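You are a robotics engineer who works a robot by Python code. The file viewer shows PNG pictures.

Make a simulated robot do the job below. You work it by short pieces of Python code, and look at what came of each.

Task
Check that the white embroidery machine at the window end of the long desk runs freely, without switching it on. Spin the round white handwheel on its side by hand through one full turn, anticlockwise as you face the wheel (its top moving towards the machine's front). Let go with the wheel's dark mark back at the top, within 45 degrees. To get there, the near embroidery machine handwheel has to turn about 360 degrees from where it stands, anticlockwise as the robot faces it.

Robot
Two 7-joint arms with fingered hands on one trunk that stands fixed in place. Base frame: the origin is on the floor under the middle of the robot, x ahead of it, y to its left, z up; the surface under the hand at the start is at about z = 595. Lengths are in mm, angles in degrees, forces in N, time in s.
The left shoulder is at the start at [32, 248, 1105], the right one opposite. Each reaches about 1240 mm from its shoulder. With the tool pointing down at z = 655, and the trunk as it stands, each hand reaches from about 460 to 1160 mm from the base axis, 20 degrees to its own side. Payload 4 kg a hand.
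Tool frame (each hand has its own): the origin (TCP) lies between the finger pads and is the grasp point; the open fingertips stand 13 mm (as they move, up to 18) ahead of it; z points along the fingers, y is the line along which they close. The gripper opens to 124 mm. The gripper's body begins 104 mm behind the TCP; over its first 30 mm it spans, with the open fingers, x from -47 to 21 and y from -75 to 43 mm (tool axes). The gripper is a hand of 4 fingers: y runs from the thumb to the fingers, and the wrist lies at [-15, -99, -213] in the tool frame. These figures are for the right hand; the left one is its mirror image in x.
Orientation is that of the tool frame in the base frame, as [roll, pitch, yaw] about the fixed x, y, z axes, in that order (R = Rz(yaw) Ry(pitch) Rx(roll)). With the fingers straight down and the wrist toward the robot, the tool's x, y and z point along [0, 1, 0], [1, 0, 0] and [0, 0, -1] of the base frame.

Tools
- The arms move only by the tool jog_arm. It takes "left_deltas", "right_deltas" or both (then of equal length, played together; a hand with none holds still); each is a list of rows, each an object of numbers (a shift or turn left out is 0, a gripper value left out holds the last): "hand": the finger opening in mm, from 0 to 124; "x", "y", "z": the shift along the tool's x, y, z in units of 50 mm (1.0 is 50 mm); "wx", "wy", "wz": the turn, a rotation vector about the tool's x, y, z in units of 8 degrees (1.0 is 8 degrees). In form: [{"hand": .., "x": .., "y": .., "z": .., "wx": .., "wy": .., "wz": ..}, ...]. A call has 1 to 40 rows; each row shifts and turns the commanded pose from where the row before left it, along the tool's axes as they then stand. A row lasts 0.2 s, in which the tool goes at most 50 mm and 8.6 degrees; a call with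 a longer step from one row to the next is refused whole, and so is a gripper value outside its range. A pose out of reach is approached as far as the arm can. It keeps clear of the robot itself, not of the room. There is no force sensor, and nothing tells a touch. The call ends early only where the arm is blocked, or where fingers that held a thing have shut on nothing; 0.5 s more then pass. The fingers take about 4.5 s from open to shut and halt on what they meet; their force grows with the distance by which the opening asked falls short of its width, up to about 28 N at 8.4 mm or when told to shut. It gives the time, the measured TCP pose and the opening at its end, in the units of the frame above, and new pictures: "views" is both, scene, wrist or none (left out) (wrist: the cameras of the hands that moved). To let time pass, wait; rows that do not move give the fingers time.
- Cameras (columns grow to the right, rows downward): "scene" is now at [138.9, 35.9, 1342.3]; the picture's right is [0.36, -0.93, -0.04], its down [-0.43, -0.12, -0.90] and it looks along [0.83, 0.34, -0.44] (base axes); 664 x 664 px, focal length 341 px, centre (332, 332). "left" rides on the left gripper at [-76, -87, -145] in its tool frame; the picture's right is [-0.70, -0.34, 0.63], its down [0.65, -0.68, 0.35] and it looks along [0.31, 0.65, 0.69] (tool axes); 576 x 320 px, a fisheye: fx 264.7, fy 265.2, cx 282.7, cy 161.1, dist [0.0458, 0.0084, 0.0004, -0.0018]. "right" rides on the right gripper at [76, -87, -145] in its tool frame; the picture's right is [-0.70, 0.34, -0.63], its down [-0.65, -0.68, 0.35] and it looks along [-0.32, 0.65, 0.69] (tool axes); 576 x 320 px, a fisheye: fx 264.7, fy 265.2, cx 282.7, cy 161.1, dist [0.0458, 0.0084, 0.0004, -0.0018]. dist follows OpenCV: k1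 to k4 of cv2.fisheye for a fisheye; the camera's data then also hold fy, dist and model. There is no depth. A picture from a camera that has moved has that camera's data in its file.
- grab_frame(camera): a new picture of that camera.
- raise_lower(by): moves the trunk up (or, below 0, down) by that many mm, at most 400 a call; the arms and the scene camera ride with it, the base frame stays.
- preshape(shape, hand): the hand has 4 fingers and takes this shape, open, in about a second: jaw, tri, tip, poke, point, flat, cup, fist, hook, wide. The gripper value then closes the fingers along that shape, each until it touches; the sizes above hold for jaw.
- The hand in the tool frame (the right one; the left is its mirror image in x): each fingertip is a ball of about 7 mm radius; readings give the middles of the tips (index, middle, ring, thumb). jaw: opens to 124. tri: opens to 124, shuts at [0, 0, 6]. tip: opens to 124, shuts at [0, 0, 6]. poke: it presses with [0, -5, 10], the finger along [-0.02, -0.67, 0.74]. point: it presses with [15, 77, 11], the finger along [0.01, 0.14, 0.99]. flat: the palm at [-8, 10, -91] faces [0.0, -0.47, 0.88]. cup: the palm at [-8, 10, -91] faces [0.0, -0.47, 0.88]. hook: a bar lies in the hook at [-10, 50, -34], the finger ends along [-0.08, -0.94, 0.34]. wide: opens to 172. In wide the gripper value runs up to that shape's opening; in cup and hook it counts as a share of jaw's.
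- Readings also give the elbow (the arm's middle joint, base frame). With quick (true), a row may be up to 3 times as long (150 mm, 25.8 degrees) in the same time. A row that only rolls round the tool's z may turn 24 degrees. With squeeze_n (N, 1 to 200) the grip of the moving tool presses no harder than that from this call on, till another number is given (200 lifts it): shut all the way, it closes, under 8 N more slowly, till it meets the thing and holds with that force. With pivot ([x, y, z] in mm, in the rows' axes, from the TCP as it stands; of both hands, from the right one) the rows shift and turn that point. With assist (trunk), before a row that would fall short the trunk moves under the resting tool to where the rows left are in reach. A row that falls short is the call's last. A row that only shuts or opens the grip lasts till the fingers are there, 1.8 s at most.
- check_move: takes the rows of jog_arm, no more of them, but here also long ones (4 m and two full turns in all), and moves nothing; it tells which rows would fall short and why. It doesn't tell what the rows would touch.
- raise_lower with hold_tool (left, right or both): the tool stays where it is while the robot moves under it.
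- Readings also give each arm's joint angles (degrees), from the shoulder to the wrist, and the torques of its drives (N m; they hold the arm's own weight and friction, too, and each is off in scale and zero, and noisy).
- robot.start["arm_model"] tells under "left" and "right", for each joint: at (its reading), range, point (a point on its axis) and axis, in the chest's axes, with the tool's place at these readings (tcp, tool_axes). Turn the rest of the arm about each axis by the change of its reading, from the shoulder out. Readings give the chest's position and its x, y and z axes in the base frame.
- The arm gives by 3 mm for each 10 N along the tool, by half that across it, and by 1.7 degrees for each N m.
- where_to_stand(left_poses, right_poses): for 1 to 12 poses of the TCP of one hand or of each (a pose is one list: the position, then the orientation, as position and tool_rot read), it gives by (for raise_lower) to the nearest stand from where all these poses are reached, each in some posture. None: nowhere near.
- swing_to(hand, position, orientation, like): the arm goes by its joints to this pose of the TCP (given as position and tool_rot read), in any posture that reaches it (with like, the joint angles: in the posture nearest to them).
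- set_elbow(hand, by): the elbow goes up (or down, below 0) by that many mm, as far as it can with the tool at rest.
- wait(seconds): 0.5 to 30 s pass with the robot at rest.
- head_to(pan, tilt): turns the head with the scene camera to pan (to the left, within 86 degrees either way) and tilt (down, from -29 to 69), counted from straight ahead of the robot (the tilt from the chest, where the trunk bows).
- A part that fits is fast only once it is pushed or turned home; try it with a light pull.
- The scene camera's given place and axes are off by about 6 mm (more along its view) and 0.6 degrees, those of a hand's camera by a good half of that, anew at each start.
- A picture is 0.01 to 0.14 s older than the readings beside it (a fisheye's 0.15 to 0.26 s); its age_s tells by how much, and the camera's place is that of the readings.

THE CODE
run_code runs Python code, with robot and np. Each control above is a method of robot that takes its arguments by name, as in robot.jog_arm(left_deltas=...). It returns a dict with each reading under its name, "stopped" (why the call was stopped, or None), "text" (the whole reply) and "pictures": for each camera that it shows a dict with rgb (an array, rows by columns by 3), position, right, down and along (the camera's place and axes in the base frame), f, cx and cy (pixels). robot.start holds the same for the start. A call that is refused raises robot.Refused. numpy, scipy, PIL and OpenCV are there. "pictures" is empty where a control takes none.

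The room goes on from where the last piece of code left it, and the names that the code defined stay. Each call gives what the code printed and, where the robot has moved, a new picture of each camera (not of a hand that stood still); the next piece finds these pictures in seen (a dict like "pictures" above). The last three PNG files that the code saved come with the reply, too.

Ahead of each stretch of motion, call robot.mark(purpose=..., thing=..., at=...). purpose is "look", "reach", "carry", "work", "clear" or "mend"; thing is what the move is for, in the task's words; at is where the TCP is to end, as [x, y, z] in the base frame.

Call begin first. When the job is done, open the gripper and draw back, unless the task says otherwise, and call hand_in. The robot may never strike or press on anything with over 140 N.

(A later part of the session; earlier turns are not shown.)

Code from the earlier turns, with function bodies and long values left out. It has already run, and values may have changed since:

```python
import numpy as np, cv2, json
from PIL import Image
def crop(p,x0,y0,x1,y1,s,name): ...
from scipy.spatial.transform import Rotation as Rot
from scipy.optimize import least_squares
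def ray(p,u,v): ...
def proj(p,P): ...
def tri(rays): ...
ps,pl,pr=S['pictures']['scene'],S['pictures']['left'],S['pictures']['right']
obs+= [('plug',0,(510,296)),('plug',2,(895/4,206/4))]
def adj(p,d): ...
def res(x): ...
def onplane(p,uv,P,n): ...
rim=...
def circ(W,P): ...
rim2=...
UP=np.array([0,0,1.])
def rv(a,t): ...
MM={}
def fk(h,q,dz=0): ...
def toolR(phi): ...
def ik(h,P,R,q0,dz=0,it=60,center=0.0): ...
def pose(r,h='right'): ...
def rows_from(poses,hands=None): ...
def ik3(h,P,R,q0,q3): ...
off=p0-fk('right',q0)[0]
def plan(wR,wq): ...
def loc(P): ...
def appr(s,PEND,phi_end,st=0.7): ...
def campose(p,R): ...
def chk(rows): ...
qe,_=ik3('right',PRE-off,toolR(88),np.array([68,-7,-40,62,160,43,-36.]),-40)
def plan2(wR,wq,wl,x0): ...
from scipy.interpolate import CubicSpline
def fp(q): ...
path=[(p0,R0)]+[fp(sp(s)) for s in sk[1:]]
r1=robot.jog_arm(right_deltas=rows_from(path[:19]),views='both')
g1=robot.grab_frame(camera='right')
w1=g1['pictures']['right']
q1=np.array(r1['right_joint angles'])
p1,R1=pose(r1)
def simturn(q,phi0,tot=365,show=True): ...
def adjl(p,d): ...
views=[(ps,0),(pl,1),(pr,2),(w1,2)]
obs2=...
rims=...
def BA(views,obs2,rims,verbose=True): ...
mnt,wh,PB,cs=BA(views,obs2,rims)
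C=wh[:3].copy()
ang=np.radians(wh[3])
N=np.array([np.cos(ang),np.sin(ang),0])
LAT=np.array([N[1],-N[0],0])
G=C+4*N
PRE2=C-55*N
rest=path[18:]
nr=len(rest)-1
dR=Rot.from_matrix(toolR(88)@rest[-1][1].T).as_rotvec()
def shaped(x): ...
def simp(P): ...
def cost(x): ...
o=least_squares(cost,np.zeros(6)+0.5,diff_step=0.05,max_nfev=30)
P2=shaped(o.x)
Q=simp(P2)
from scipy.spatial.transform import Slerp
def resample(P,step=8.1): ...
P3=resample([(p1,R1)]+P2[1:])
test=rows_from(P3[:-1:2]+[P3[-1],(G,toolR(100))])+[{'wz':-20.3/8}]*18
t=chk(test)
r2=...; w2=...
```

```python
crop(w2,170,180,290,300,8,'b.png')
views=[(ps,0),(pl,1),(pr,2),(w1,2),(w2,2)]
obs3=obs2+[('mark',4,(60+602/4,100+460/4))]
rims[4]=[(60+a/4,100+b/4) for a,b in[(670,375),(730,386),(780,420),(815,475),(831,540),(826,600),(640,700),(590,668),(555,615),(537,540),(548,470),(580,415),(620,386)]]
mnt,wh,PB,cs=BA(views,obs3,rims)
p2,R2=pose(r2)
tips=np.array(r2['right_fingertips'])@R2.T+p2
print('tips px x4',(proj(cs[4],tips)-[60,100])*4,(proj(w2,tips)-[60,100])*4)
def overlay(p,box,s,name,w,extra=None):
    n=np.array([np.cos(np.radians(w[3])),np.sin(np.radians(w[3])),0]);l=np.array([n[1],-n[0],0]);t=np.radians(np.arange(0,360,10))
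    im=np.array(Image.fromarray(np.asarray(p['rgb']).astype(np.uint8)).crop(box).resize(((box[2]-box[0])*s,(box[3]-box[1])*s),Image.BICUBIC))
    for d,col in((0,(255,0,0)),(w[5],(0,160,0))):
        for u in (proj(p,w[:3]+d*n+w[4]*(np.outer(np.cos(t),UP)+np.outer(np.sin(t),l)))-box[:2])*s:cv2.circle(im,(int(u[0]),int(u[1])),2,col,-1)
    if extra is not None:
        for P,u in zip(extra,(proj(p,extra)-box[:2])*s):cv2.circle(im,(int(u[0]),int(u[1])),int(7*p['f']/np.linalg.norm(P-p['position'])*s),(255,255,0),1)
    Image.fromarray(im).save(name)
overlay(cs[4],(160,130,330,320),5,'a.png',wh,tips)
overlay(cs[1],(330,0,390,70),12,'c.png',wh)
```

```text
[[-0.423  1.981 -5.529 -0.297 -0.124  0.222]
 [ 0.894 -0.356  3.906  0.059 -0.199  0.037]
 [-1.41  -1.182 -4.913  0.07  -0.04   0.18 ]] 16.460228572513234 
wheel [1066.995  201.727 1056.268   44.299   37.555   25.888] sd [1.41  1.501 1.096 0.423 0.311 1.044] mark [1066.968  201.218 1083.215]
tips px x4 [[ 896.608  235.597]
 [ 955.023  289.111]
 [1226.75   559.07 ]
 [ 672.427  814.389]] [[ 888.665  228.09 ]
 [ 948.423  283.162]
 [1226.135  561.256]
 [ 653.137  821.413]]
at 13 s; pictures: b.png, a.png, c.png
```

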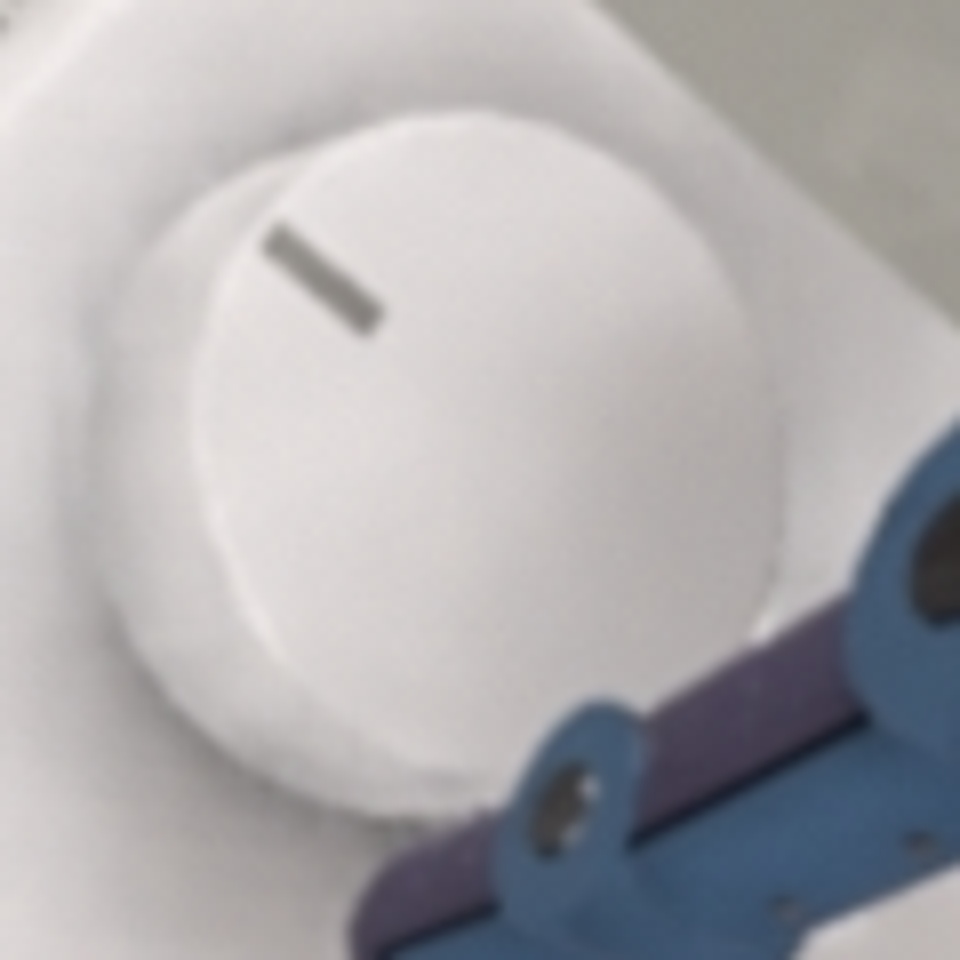

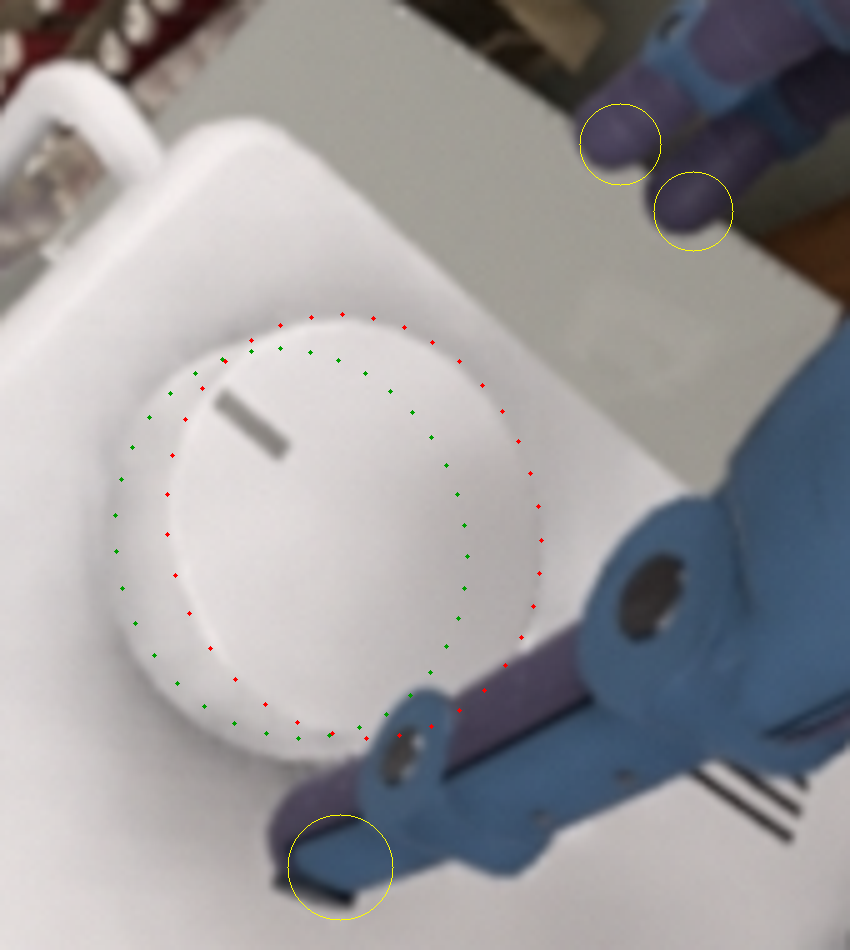

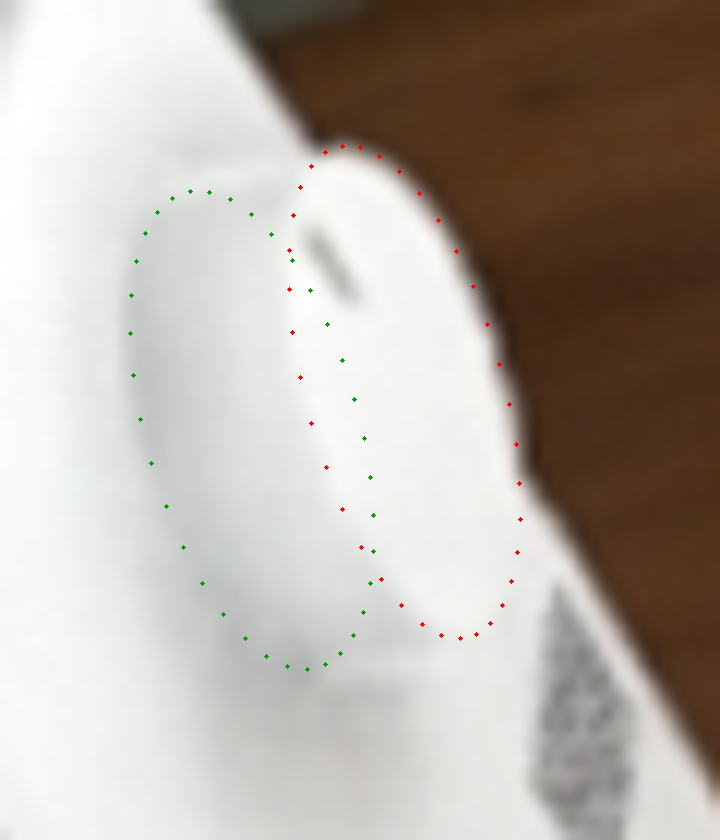

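```python
def BA2(views,obs2,rims,known,brims):
    names=sorted({o[0] for o in obs2})
    P0=np.array([tri([ray(views[c][0],*uv) for k,c,uv in obs2 if k==n])[0] for n in names]);nv=len(views)
    side=[k for k in names if k in('rect','p1','p2','sock','st','sb','vent')]
    def unpack(x):
        m=x[:18].reshape(3,6);v=x[18:18+6*nv].reshape(nv,6);w=x[18+6*nv:25+6*nv];P=x[25+6*nv:].reshape(-1,3)
        return m,v,w,P,[adjl(p,m[c]+v[i]) for i,(p,c) in enumerate(views)]
    def res(x):
        m,v,w,P,cs=unpack(x);n=np.array([np.cos(np.radians(w[3])),np.sin(np.radians(w[3])),0])
        r=[(proj(cs[c],P[names.index(k)])[0]-uv)/(0.25 if k=='mark' else 0.7) for k,c,uv in obs2]
        r+=[(proj(cs[c],X)[0]-uv)/sg for c,X,uv,sg in known]
        for c,L in rims.items():
            r.append([(np.linalg.norm(onplane(cs[c],uv,w[:3],n)-w[:3])-w[4])/(0.6 if c>=3 else 2) for uv in L])
        for c,L in brims.items():
            b=w[:3]+w[5]*n;r.append([(np.linalg.norm(onplane(cs[c],uv,b,n)-b)-w[6])/1.2 for uv in L])
        r.append([((P[names.index('mark')]-w[:3])@n+0.3)/0.5])
        r.append([((P[names.index(k)]-w[:3])@n-w[5])/0.8 for k in side])
        sig=np.r_[[4,4,6],[.4]*3,[2,2,3],[.25]*3,[2,2,3],[.25]*3]
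        return np.r_[np.concatenate(r),m.ravel()/sig,(v/np.r_[[.8]*3,[.15]*3]).ravel()]
    o=least_squares(res,np.r_[np.zeros(18+6*nv),C,44.7,38,28,41,P0.ravel()],loss='soft_l1')
    m,v,w,P,cs=unpack(o.x);sd=np.sqrt(np.diag(np.linalg.inv(o.jac.T@o.jac)))[18+6*nv:25+6*nv]
    print(m,o.cost,'\nwheel',w,'sd',sd,'mark',P[names.index('mark')]);print(v)
    return m,w,dict(zip(names,P)),cs
known=[(4,tips[0],(282.4,156.4),1.5),(4,tips[1],(296.4,169.2),1.5),(4,tips[3],(224.4,300.4),2.5)]
brims={4:[(170+a/8,180+b/8) for a,b in[(240,172),(160,240),(105,350),(90,480),(115,610),(180,715),(270,785),(380,820)]],1:[(330+a/14,b/14) for a,b in[(170,245),(145,350),(158,500),(205,630)]]}
mnt,wh,PB,cs=BA2(views,obs3,rims,known,brims)
overlay(cs[4],(160,130,330,320),5,'a.png',wh,tips)
```

```text
[[-0.707  1.806 -5.371 -0.425 -0.092  0.106]
 [ 1.169  0.138  5.042 -0.023 -0.037 -0.015]
 [-0.013 -0.052 -5.108  0.102 -0.014  0.11 ]] 19.08545181396983 
wheel [1066.224  201.978 1053.9     44.543   37.489   25.514   40.454] sd [1.534 1.051 0.944 0.427 0.273 0.718 0.7  ] mark [1066.098  201.288 1081.319]
[[-0.028  0.066 -0.071 -0.043 -0.013  0.015]
 [ 0.165  0.022  0.188 -0.008 -0.013 -0.005]
 [-0.105  0.102 -0.008 -0.02  -0.022 -0.067]
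 [ 0.258 -0.377  0.013  0.1    0.038  0.126]
 [-0.145  0.242 -0.195 -0.03  -0.02   0.001]]
at 13 s; pictures: a.png
```

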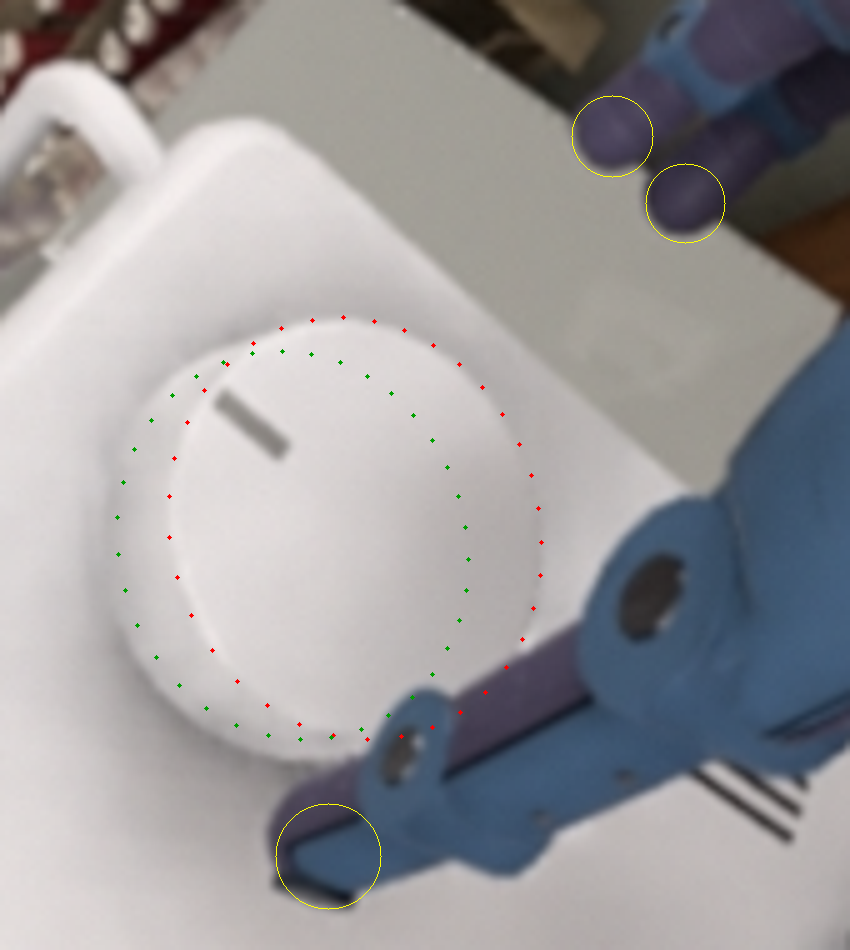

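```python
C=np.array([1066.3,201.8,1054.7]);ang=np.radians(44.55);N=np.array([np.cos(ang),np.sin(ang),0]);LAT=np.array([N[1],-N[0],0]);G=C+5*N
PH=98
fr=[.25,.5,.72,.88,.97,1]
sl=Slerp([0,1],Rot.from_matrix([R2,toolR(PH)]))
Pin=[(p2,R2)]+[(p2+(G-p2)*t,sl(t).as_matrix()) for t in fr]
rows=rows_from(Pin,[None,None,96,None,None,None])
t=chk(rows+[{'wz':-12.2/8}]*30);print(t)
if t.startswith('every'):
    robot.mark(purpose='reach',thing='handwheel of the near embroidery machine',at=[float(v) for v in G])
    r3=robot.jog_arm(right_deltas=rows);print(r3['text'])
    p3,R3=pose(r3);print('err',loc(p3)-[0,5,C[2]],np.degrees(Rot.from_matrix(toolR(PH).T@R3).as_rotvec()))
    w3=robot.grab_frame(camera='right')['pictures']['right'];l3=robot.grab_frame(camera='left')['pictures']['left']
    tips3=np.array(r3['right_fingertips'])@R3.T+p3
    overlay(adjl(w3,mnt[2]),(180,130,350,320),5,'a.png',wh,tips3)
    overlay(adjl(l3,mnt[1]),(320,0,420,80),10,'b.png',wh,tips3)
```

```text
every row is in reach
time_s: 14.8
left_position: [769.9, 388.2, 1217.6]
left_tool_rot: [-180.0, 0.2, 90.2]
left_gripper_width: 123.6
left_shape: jaw
left_fingertips: [[-6.7, 69.8, 4.8], [8.8, 69.4, 5.3], [25.9, 70.0, 0.1], [0.1, -69.2, 0.6]]
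left_joint angles: [84.4, 40.9, -28.1, 95.2, 54.0, -113.3, 26.7]
left_joint torques: [40.5, 2.43, 9.69, 1.57, -0.13, 0.59, 0.02]
left_elbow: [437.8, 578.5, 1054.8]
right_position: [1070.8, 206.9, 1053.8]
right_tool_rot: [-92.7, -81.7, -42.7]
right_gripper_width: 97.7
right_shape: tri
right_fingertips: [[9.0, 55.1, 5.4], [-8.8, 54.8, 5.1], [-23.9, -10.5, -66.6], [-0.4, -55.8, 4.5]]
right_joint angles: [71.2, -3.3, -47.4, 62.8, 164.5, 46.6, -29.7]
right_joint torques: [67.18, -7.96, 2.81, 14.65, -0.53, -0.6, 0.07]
right_elbow: [513.4, -190.8, 908.4]
right joints allow a turn about the tool's z of: [20.0, -290.0]
trunk travel left (down, up): [-266.0, 211.0]
chest position: [-0.1, 3.4, 1107.6]
chest axes: [[0.9934, -0.0004, -0.1148], [0.0, 1.0, -0.0034], [0.1148, 0.0034, 0.9934]]
head pan, tilt: [21.1, 20.1]
err [-0.478  1.785 -0.9  ] [ 0.022 -0.397  0.291]
at 15 s; pictures: scene, right, a.png, b.png
```

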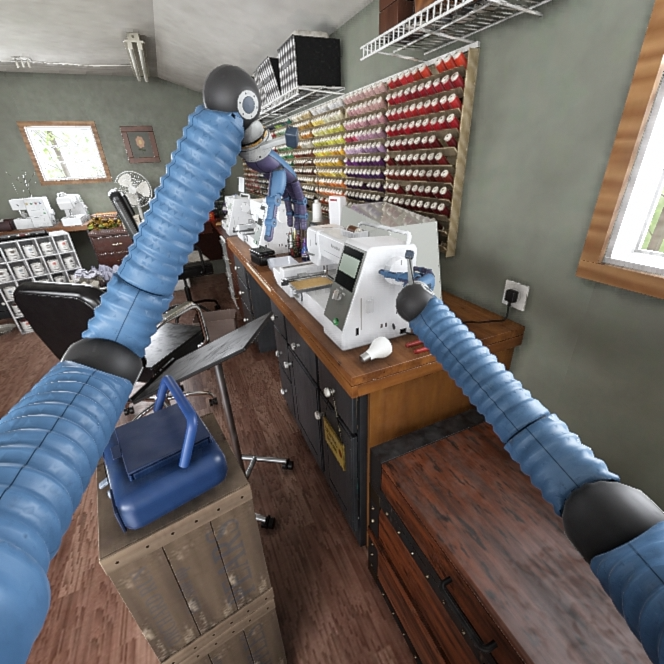

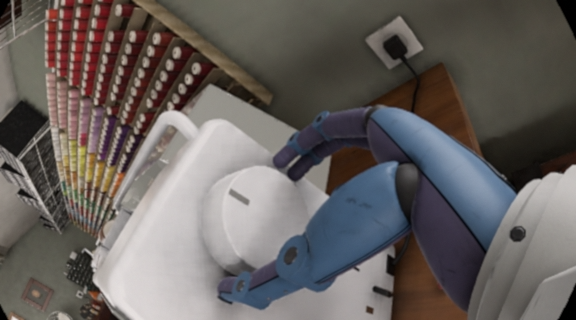

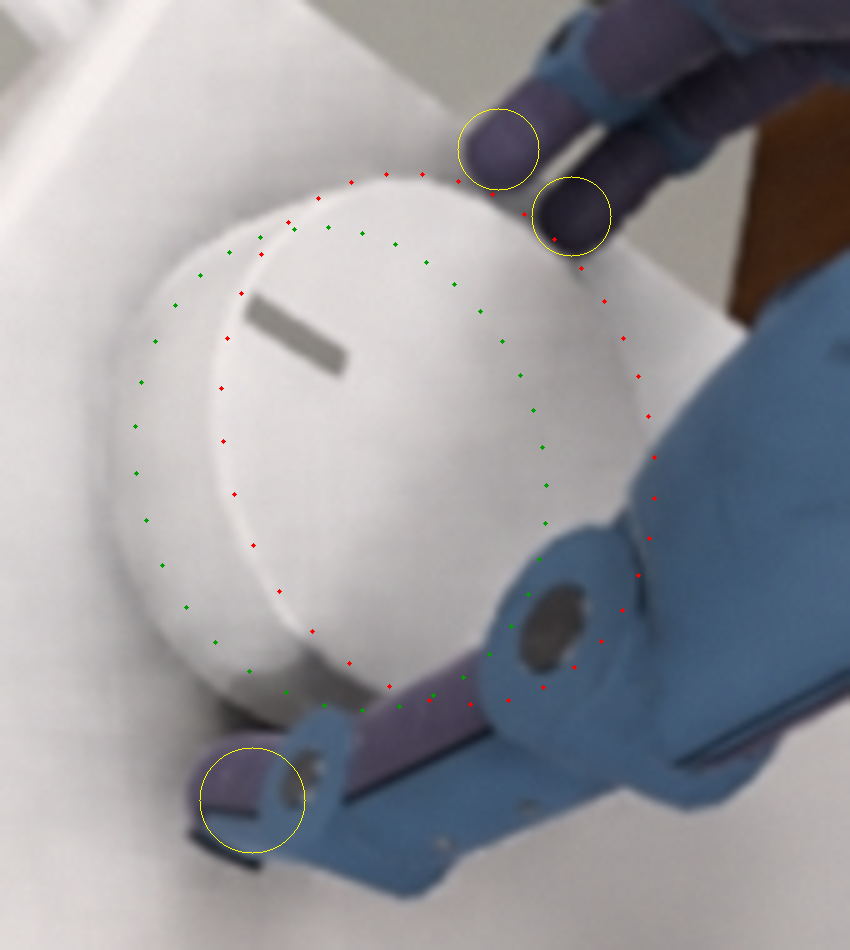

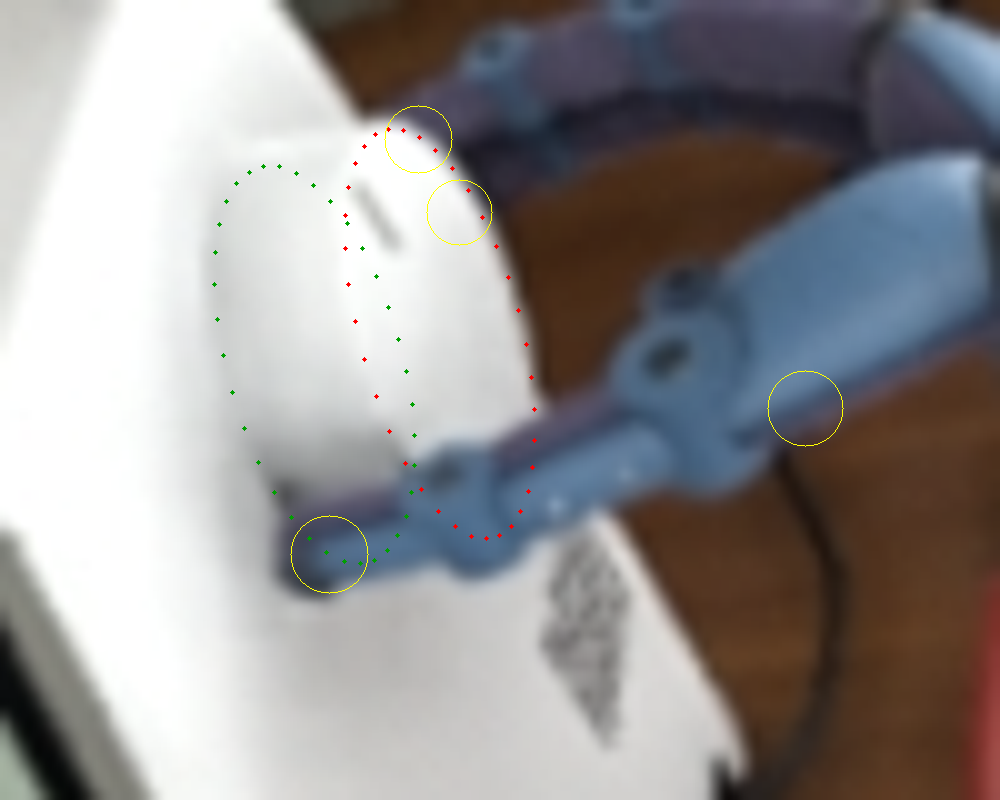

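```python
robot.mark(purpose='reach',thing='handwheel of the near embroidery machine',at=[float(v) for v in G])
r4=robot.jog_arm(right_deltas=[{'hand':64,'z':-1.0/50},{'hand':64},{},{},{},{}],squeeze_n=22);print(r4['text'])
p4,R4=pose(r4);print('err',loc(p4)-[0,5,C[2]],np.degrees(Rot.from_matrix(toolR(PH).T@R4).as_rotvec()))
w4=robot.grab_frame(camera='right')['pictures']['right'];l4=robot.grab_frame(camera='left')['pictures']['left']
tips4=np.array(r4['right_fingertips'])@R4.T+p4
overlay(adjl(w4,mnt[2]),(180,130,350,320),5,'a.png',wh,tips4)
overlay(adjl(l4,mnt[1]),(320,0,420,80),10,'b.png',wh,tips4)
print(chk([{'wz':-10/8}]*38))
```

```text
time_s: 16.5
left_position: [769.6, 388.2, 1217.8]
left_tool_rot: [-180.0, 0.2, 90.2]
left_gripper_width: 123.6
left_shape: jaw
left_fingertips: [[-6.7, 69.8, 4.8], [8.8, 69.4, 5.3], [25.9, 70.0, 0.1], [0.1, -69.2, 0.6]]
left_joint angles: [84.3, 40.9, -28.2, 95.2, 54.0, -113.3, 26.7]
left_joint torques: [40.22, 2.75, 10.02, 1.5, -0.34, 0.63, -0.09]
left_elbow: [437.8, 578.5, 1054.8]
right_position: [1070.1, 205.1, 1052.9]
right_tool_rot: [-92.8, -81.7, -42.4]
right_gripper_width: 78.0
right_shape: tri
right_fingertips: [[8.8, 40.9, 4.5], [-9.6, 39.8, 4.0], [-24.1, -8.7, -73.7], [0.1, -50.5, 6.0]]
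right_joint angles: [71.1, -3.1, -47.4, 63.2, 164.7, 46.5, -29.8]
right_joint torques: [67.21, -4.53, 3.06, 12.77, -0.82, -0.29, 0.19]
right_elbow: [510.6, -191.4, 908.5]
right joints allow a turn about the tool's z of: [20.0, -290.0]
trunk travel left (down, up): [-266.0, 211.0]
chest position: [-0.7, 3.4, 1107.6]
chest axes: [[0.9934, -0.0004, -0.1143], [0.0, 1.0, -0.0034], [0.1143, 0.0034, 0.9934]]
head pan, tilt: [21.1, 20.1]
err [ 0.314  0.023 -1.8  ] [ 0.219 -0.44   0.289]
right hand would fall short: row 38 (row 38: joint 3, 5 at its end (1 is at the shoulder); short by 1.0 mm and 5.0 degrees; another posture of the arm reaches the last pose; with assist the robot looks for a place from which the rows are in reach)
at 16 s; pictures: scene, right, a.png, b.png
```

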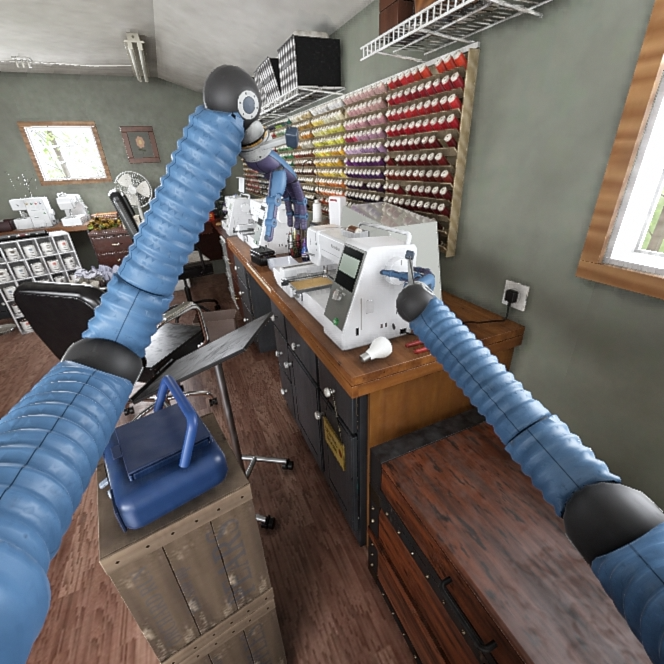

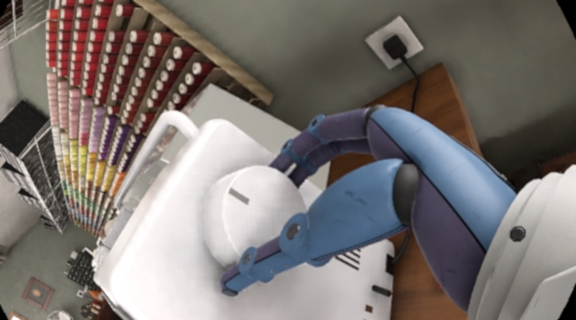

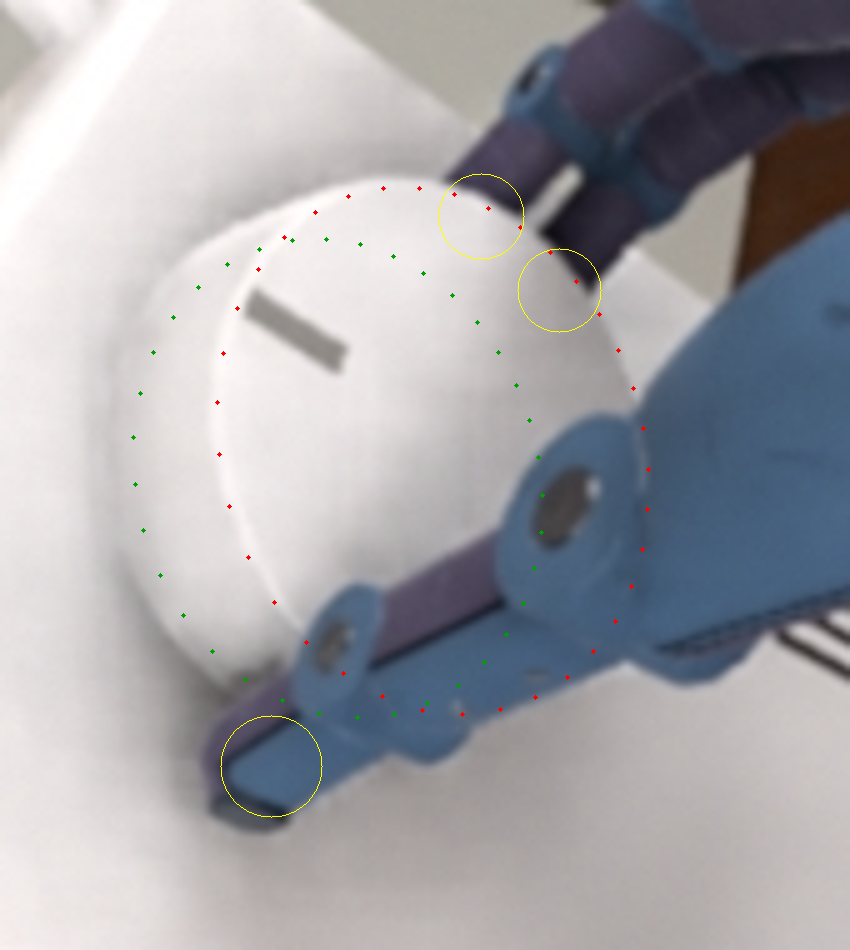

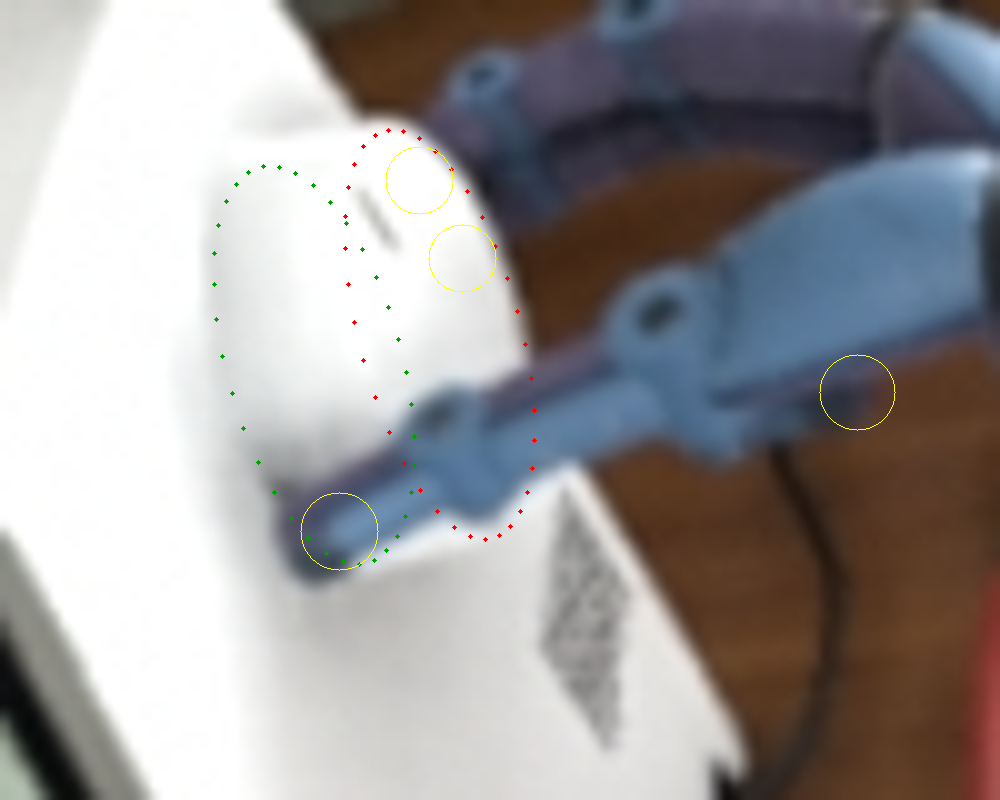

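```python
q=np.clip(np.array(r4['right_joint angles']),MM['right'][5][:,0],MM['right'][5][:,1]);off=p4-fk('right',q)[0]
A=np.arange(0,362.1,1.0);Qs=[]
for a in A:
    q,e=ik('right',G-off,toolR(PH-a),q);Qs.append(q)
rate=np.r_[0,np.abs(np.diff(np.array(Qs),axis=0)).max(1)]
from scipy.ndimage import gaussian_filter1d
dens=gaussian_filter1d(np.maximum(1/8.3,rate/17),8,mode='nearest')
def steps(a0,a1):
    m=(A>=a0)&(A<=a1);a=A[m];d=dens[m]*(1+1.2*np.exp(-(a-a0)/4)+1.2*np.exp(-(a1-a)/4));c=np.cumsum(d);c-=c[0]
    n=int(np.ceil(c[-1]));return np.diff(np.interp(np.linspace(0,c[-1],n+1),c,a))
s1=steps(0,120);s2=steps(120,361);print(len(s1),np.round(s1,1),len(s2),np.round(s2,1))
PIV=[1.3,-1.3,0]
robot.mark(purpose='work',thing='handwheel of the near embroidery machine',at=[float(v) for v in G])
r5=robot.jog_arm(right_deltas=[{'wz':float(-s/8)} for s in s1],pivot=PIV);print(r5['text'])
def look(r,phi):
    p,R=pose(r);print('err',loc(p)-[0,5,C[2]],np.degrees(Rot.from_matrix(toolR(phi).T@R).as_rotvec()))
    w=robot.grab_frame(camera='right')['pictures']['right'];l=robot.grab_frame(camera='left')['pictures']['left']
    tp=np.array(r['right_fingertips'])@R.T+p
    overlay(adjl(w,mnt[2]),(180,130,350,320),5,'a.png',wh,tp)
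    overlay(adjl(l,mnt[1]),(320,0,420,80),10,'b.png',wh,tp);return w,l
w5,l5=look(r5,PH-120)
```

```text
16 [5.1 7.1 7.9 8.1 8.1 8.1 8.1 8.1 8.1 8.1 8.1 8.1 8.1 7.8 6.7 4.5] 33 [5.1 7.1 7.9 8.1 8.1 8.1 8.1 8.1 8.1 8.1 8.1 8.1 8.1 8.1 8.1 8.1 8.1 8.1 8.1 7.9 7.2 6.1 5.4 5.  5.1 5.6 6.6 7.6 8.  8.  7.8 6.6 4.5]
time_s: 20.0
left_position: [769.8, 388.2, 1217.8]
left_tool_rot: [-180.0, 0.2, 90.2]
left_gripper_width: 123.6
left_shape: jaw
left_fingertips: [[-6.7, 69.8, 4.8], [8.8, 69.4, 5.3], [25.9, 70.0, 0.1], [0.1, -69.2, 0.6]]
left_joint angles: [84.2, 40.9, -28.1, 95.3, 54.0, -113.2, 26.7]
left_joint torques: [40.7, 2.28, 10.17, 3.1, -0.23, 0.7, 0.2]
left_elbow: [434.9, 576.4, 1055.3]
right_position: [1069.3, 205.1, 1055.7]
right_tool_rot: [89.7, 21.6, 134.4]
right_gripper_width: 78.0
right_shape: tri
right_fingertips: [[8.8, 40.9, 4.5], [-9.2, 39.9, 4.3], [-25.1, -6.1, -78.6], [-0.2, -47.3, 8.4]]
right_joint angles: [89.3, 4.0, -93.3, 41.7, 63.1, 47.2, 4.0]
right_joint torques: [75.44, 3.04, 6.08, 2.19, 1.35, 0.56, -0.18]
right_elbow: [550.0, -249.2, 1041.8]
right joints allow a turn about the tool's z of: [130.0, -170.0]
trunk travel left (down, up): [-266.0, 211.0]
chest position: [-0.6, 2.9, 1107.9]
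chest axes: [[0.9935, -0.0003, -0.1139], [0.0, 1.0, -0.003], [0.1139, 0.003, 0.9935]]
head pan, tilt: [21.1, 20.1]
err [-0.247 -0.547  1.   ] [-0.244 -0.14   0.4  ]
at 20 s; pictures: scene, right, a.png, b.png
```

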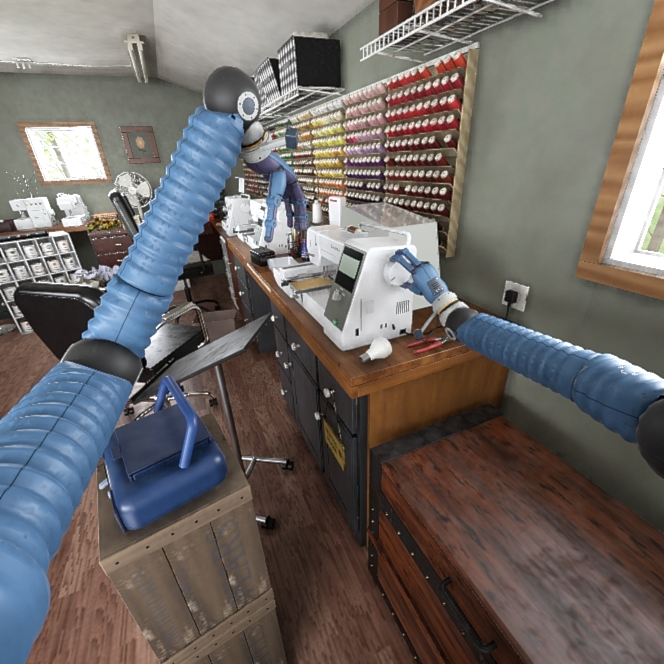

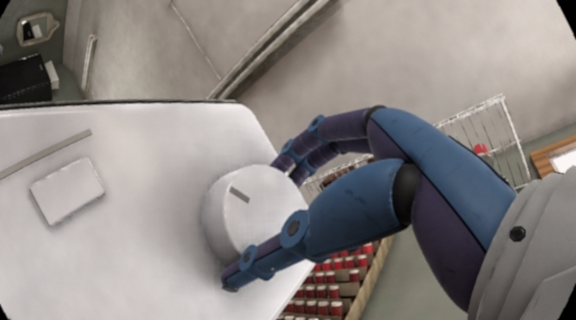

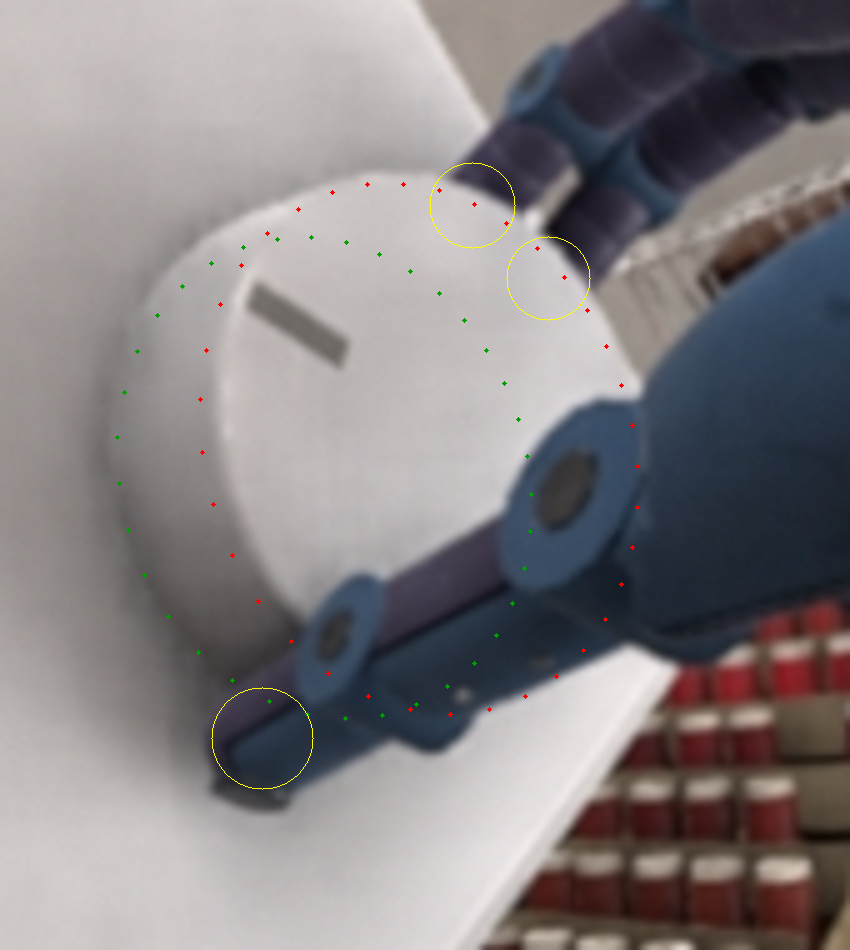

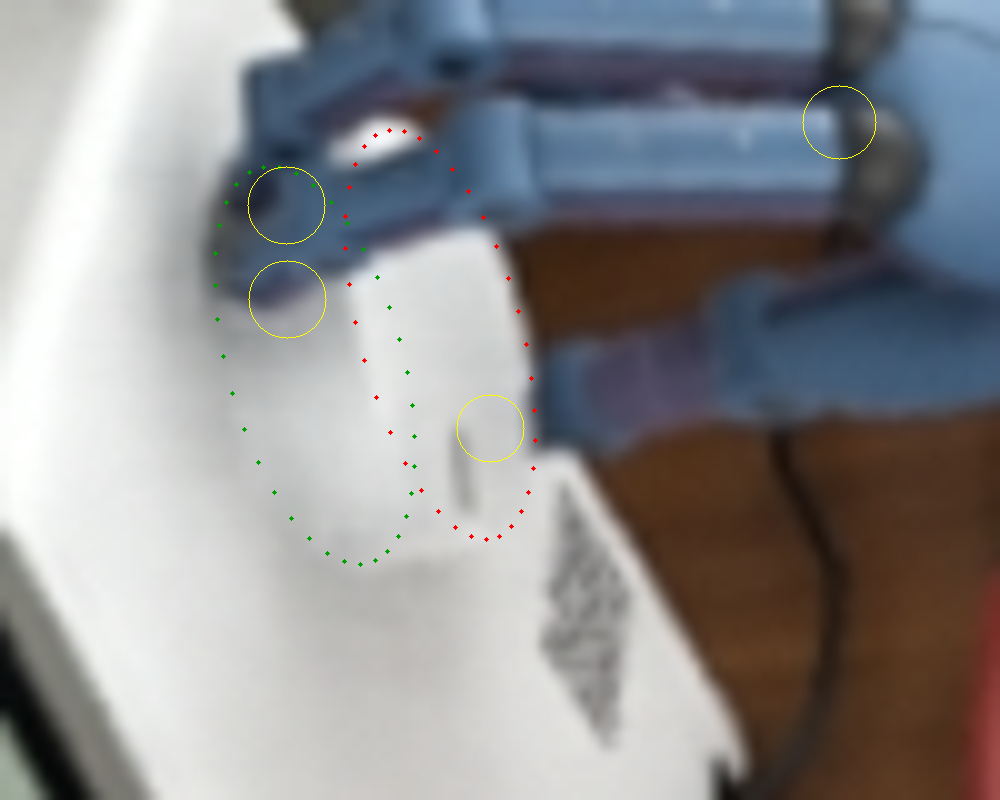

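```python
rows=[{'wz':float(-s*242/241/8)} for s in s2]
t=chk(rows);print(t)
if t.startswith('every'):
    robot.mark(purpose='work',thing='handwheel of the near embroidery machine',at=[float(v) for v in G])
    r6=robot.jog_arm(right_deltas=rows,pivot=[1.2,-0.8,0]);print(r6['text'])
    w6,l6=look(r6,PH-362)
```

```text
every row is in reach
time_s: 27.1
left_position: [769.8, 388.2, 1217.9]
left_tool_rot: [-180.0, 0.2, 90.2]
left_gripper_width: 123.6
left_shape: jaw
left_fingertips: [[-6.7, 69.8, 4.8], [8.8, 69.4, 5.3], [25.9, 70.0, 0.1], [0.1, -69.2, 0.6]]
left_joint angles: [84.3, 40.8, -28.0, 95.2, 53.9, -113.3, 26.7]
left_joint torques: [41.06, 2.07, 10.17, 0.75, -0.16, 0.85, 0.27]
left_elbow: [434.8, 575.9, 1054.3]
right_position: [1068.8, 204.3, 1054.1]
right_tool_rot: [-93.6, -83.6, -41.6]
right_gripper_width: 78.0
right_shape: tri
right_fingertips: [[7.5, 41.3, 5.1], [-8.8, 39.8, 3.9], [-25.1, -6.1, -78.6], [-0.4, -48.1, 7.3]]
right_joint angles: [113.0, -1.3, -128.1, 63.3, -163.7, 46.3, 34.7]
right_joint torques: [73.08, 8.57, 4.63, -7.61, -1.01, 1.38, 0.16]
right_elbow: [533.2, -207.5, 1233.3]
right joints allow a turn about the tool's z of: [300.0, -10.0]
trunk travel left (down, up): [-266.0, 211.0]
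chest position: [-0.4, 3.1, 1107.9]
chest axes: [[0.9935, -0.0004, -0.1142], [0.0, 1.0, -0.0033], [0.1142, 0.0033, 0.9934]]
head pan, tilt: [21.1, 20.1]
err [-0.028 -1.465 -0.6  ] [ 0.228 -0.428  0.387]
at 27 s; pictures: scene, right, a.png, b.png
```

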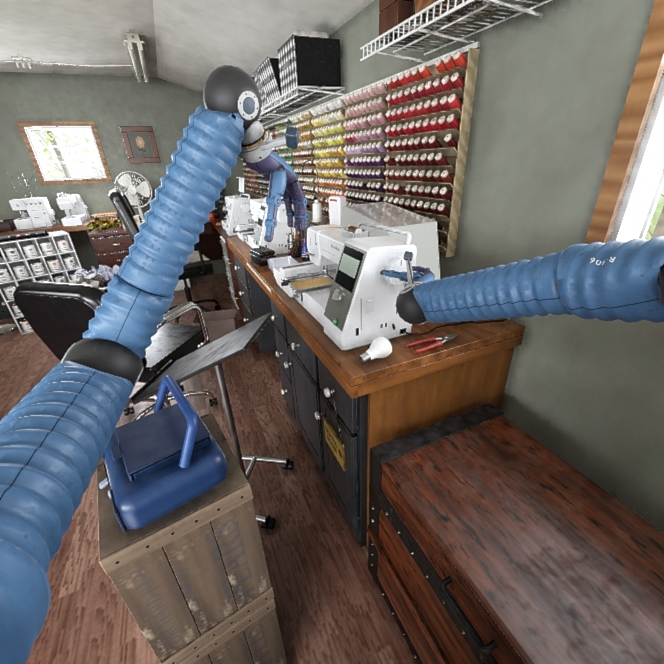

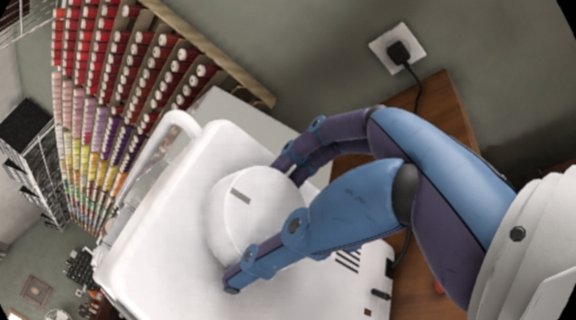

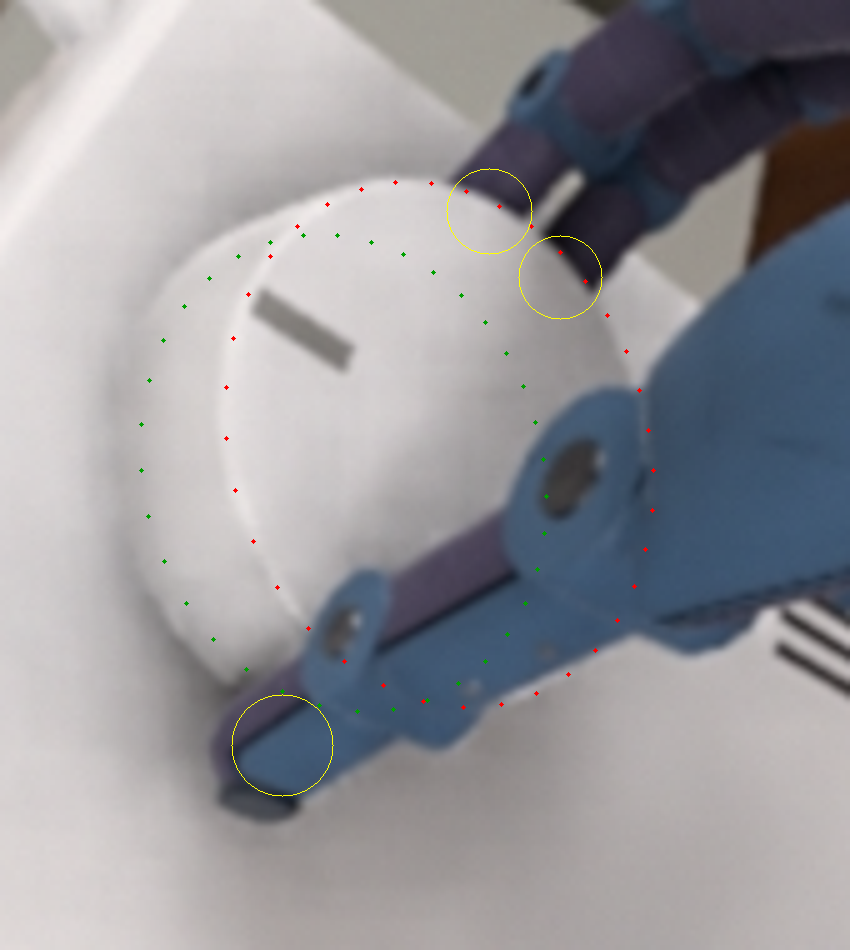

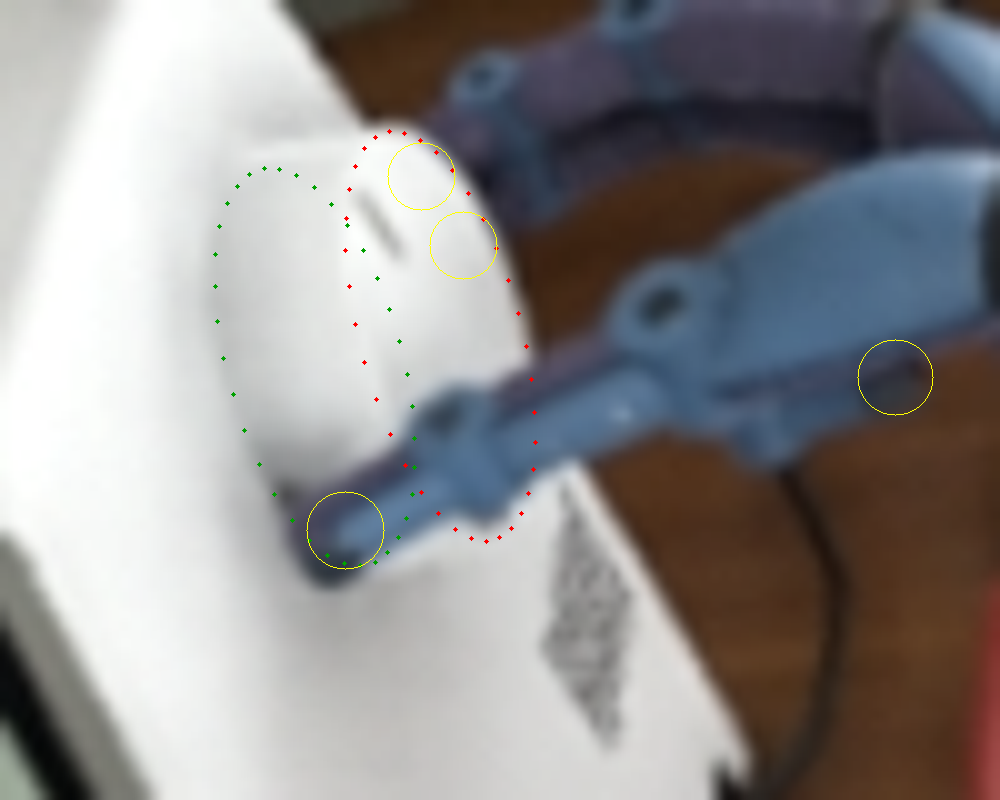

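```python
rows=[{'hand':102},{'hand':124,'z':-0.15},{'z':-0.4},{'z':-0.65,'wz':0.3},{'z':-0.75,'wz':0.4},{'z':-0.65,'wz':0.4},{'z':-0.4,'wz':0.2},{'z':-0.15}]
t=chk(rows);print(t)
if t.startswith('every'):
    robot.mark(purpose='clear',thing='handwheel of the near embroidery machine',at=[float(v) for v in G-158*N])
    r7=robot.jog_arm(right_deltas=rows);print(r7['text'])
    w7=robot.grab_frame(camera='right')['pictures']['right'];l7=robot.grab_frame(camera='left')['pictures']['left'];s7=robot.grab_frame(camera='scene')['pictures']['scene']
    crop(s7,320,210,470,370,6,'a.png');crop(l7,300,0,460,170,6,'b.png')
    from scipy.ndimage import map_coordinates
    def markang(p):
        g=np.asarray(p['rgb']).astype(float).mean(2);th=np.arange(-60,60.1,.5);v=[]
        for a in np.radians(th):
            u=proj(p,wh[:3]+np.outer(np.linspace(22,32,6),np.cos(a)*UP-np.sin(a)*LAT))-0.5;v.append(map_coordinates(g,[u[:,1],u[:,0]],order=1).mean())
        return th[np.argmin(gaussian_filter1d(np.array(v),3))]
    print('mark angle anticlockwise from top: before',markang(adjl(w2,mnt[2])),markang(adjl(pl,mnt[1])),'after',markang(adjl(w7,mnt[2])),markang(adjl(l7,mnt[1])))
```

```text
every row is in reach
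time_s: 30.6
left_position: [770.1, 388.2, 1217.4]
left_tool_rot: [-180.0, 0.2, 90.1]
left_gripper_width: 123.6
left_shape: jaw
left_fingertips: [[-6.7, 69.8, 4.8], [8.8, 69.4, 5.3], [25.9, 70.0, 0.1], [0.1, -69.2, 0.6]]
left_joint angles: [84.2, 40.9, -28.0, 95.1, 54.0, -113.2, 26.6]
left_joint torques: [41.17, 4.03, 10.41, 1.91, -0.32, 0.53, 0.26]
left_elbow: [436.6, 575.7, 1051.6]
right_position: [959.8, 94.3, 1055.0]
right_tool_rot: [-90.3, -73.8, -45.6]
right_gripper_width: 115.7
right_shape: tri
right_fingertips: [[8.6, 69.2, 5.6], [-8.1, 69.5, 5.2], [-23.7, -10.5, -66.6], [0.5, -68.8, 0.6]]
right_joint angles: [119.3, 15.5, -125.4, 92.3, -164.2, 55.1, 40.4]
right_joint torques: [62.38, 1.17, 6.55, -1.15, -0.96, 0.72, 0.14]
right_elbow: [510.9, -357.6, 1285.2]
right joints allow a turn about the tool's z of: [290.0, 0.0]
trunk travel left (down, up): [-266.0, 211.0]
chest position: [-0.2, 2.1, 1107.5]
chest axes: [[0.9934, -0.0003, -0.1145], [0.0001, 1.0, -0.0024], [0.1145, 0.0024, 0.9934]]
head pan, tilt: [21.1, 20.1]
mark angle anticlockwise from top: before -2.5 -2.5 after 1.5 -3.5
at 33 s; pictures: scene, right, a.png, b.png
```

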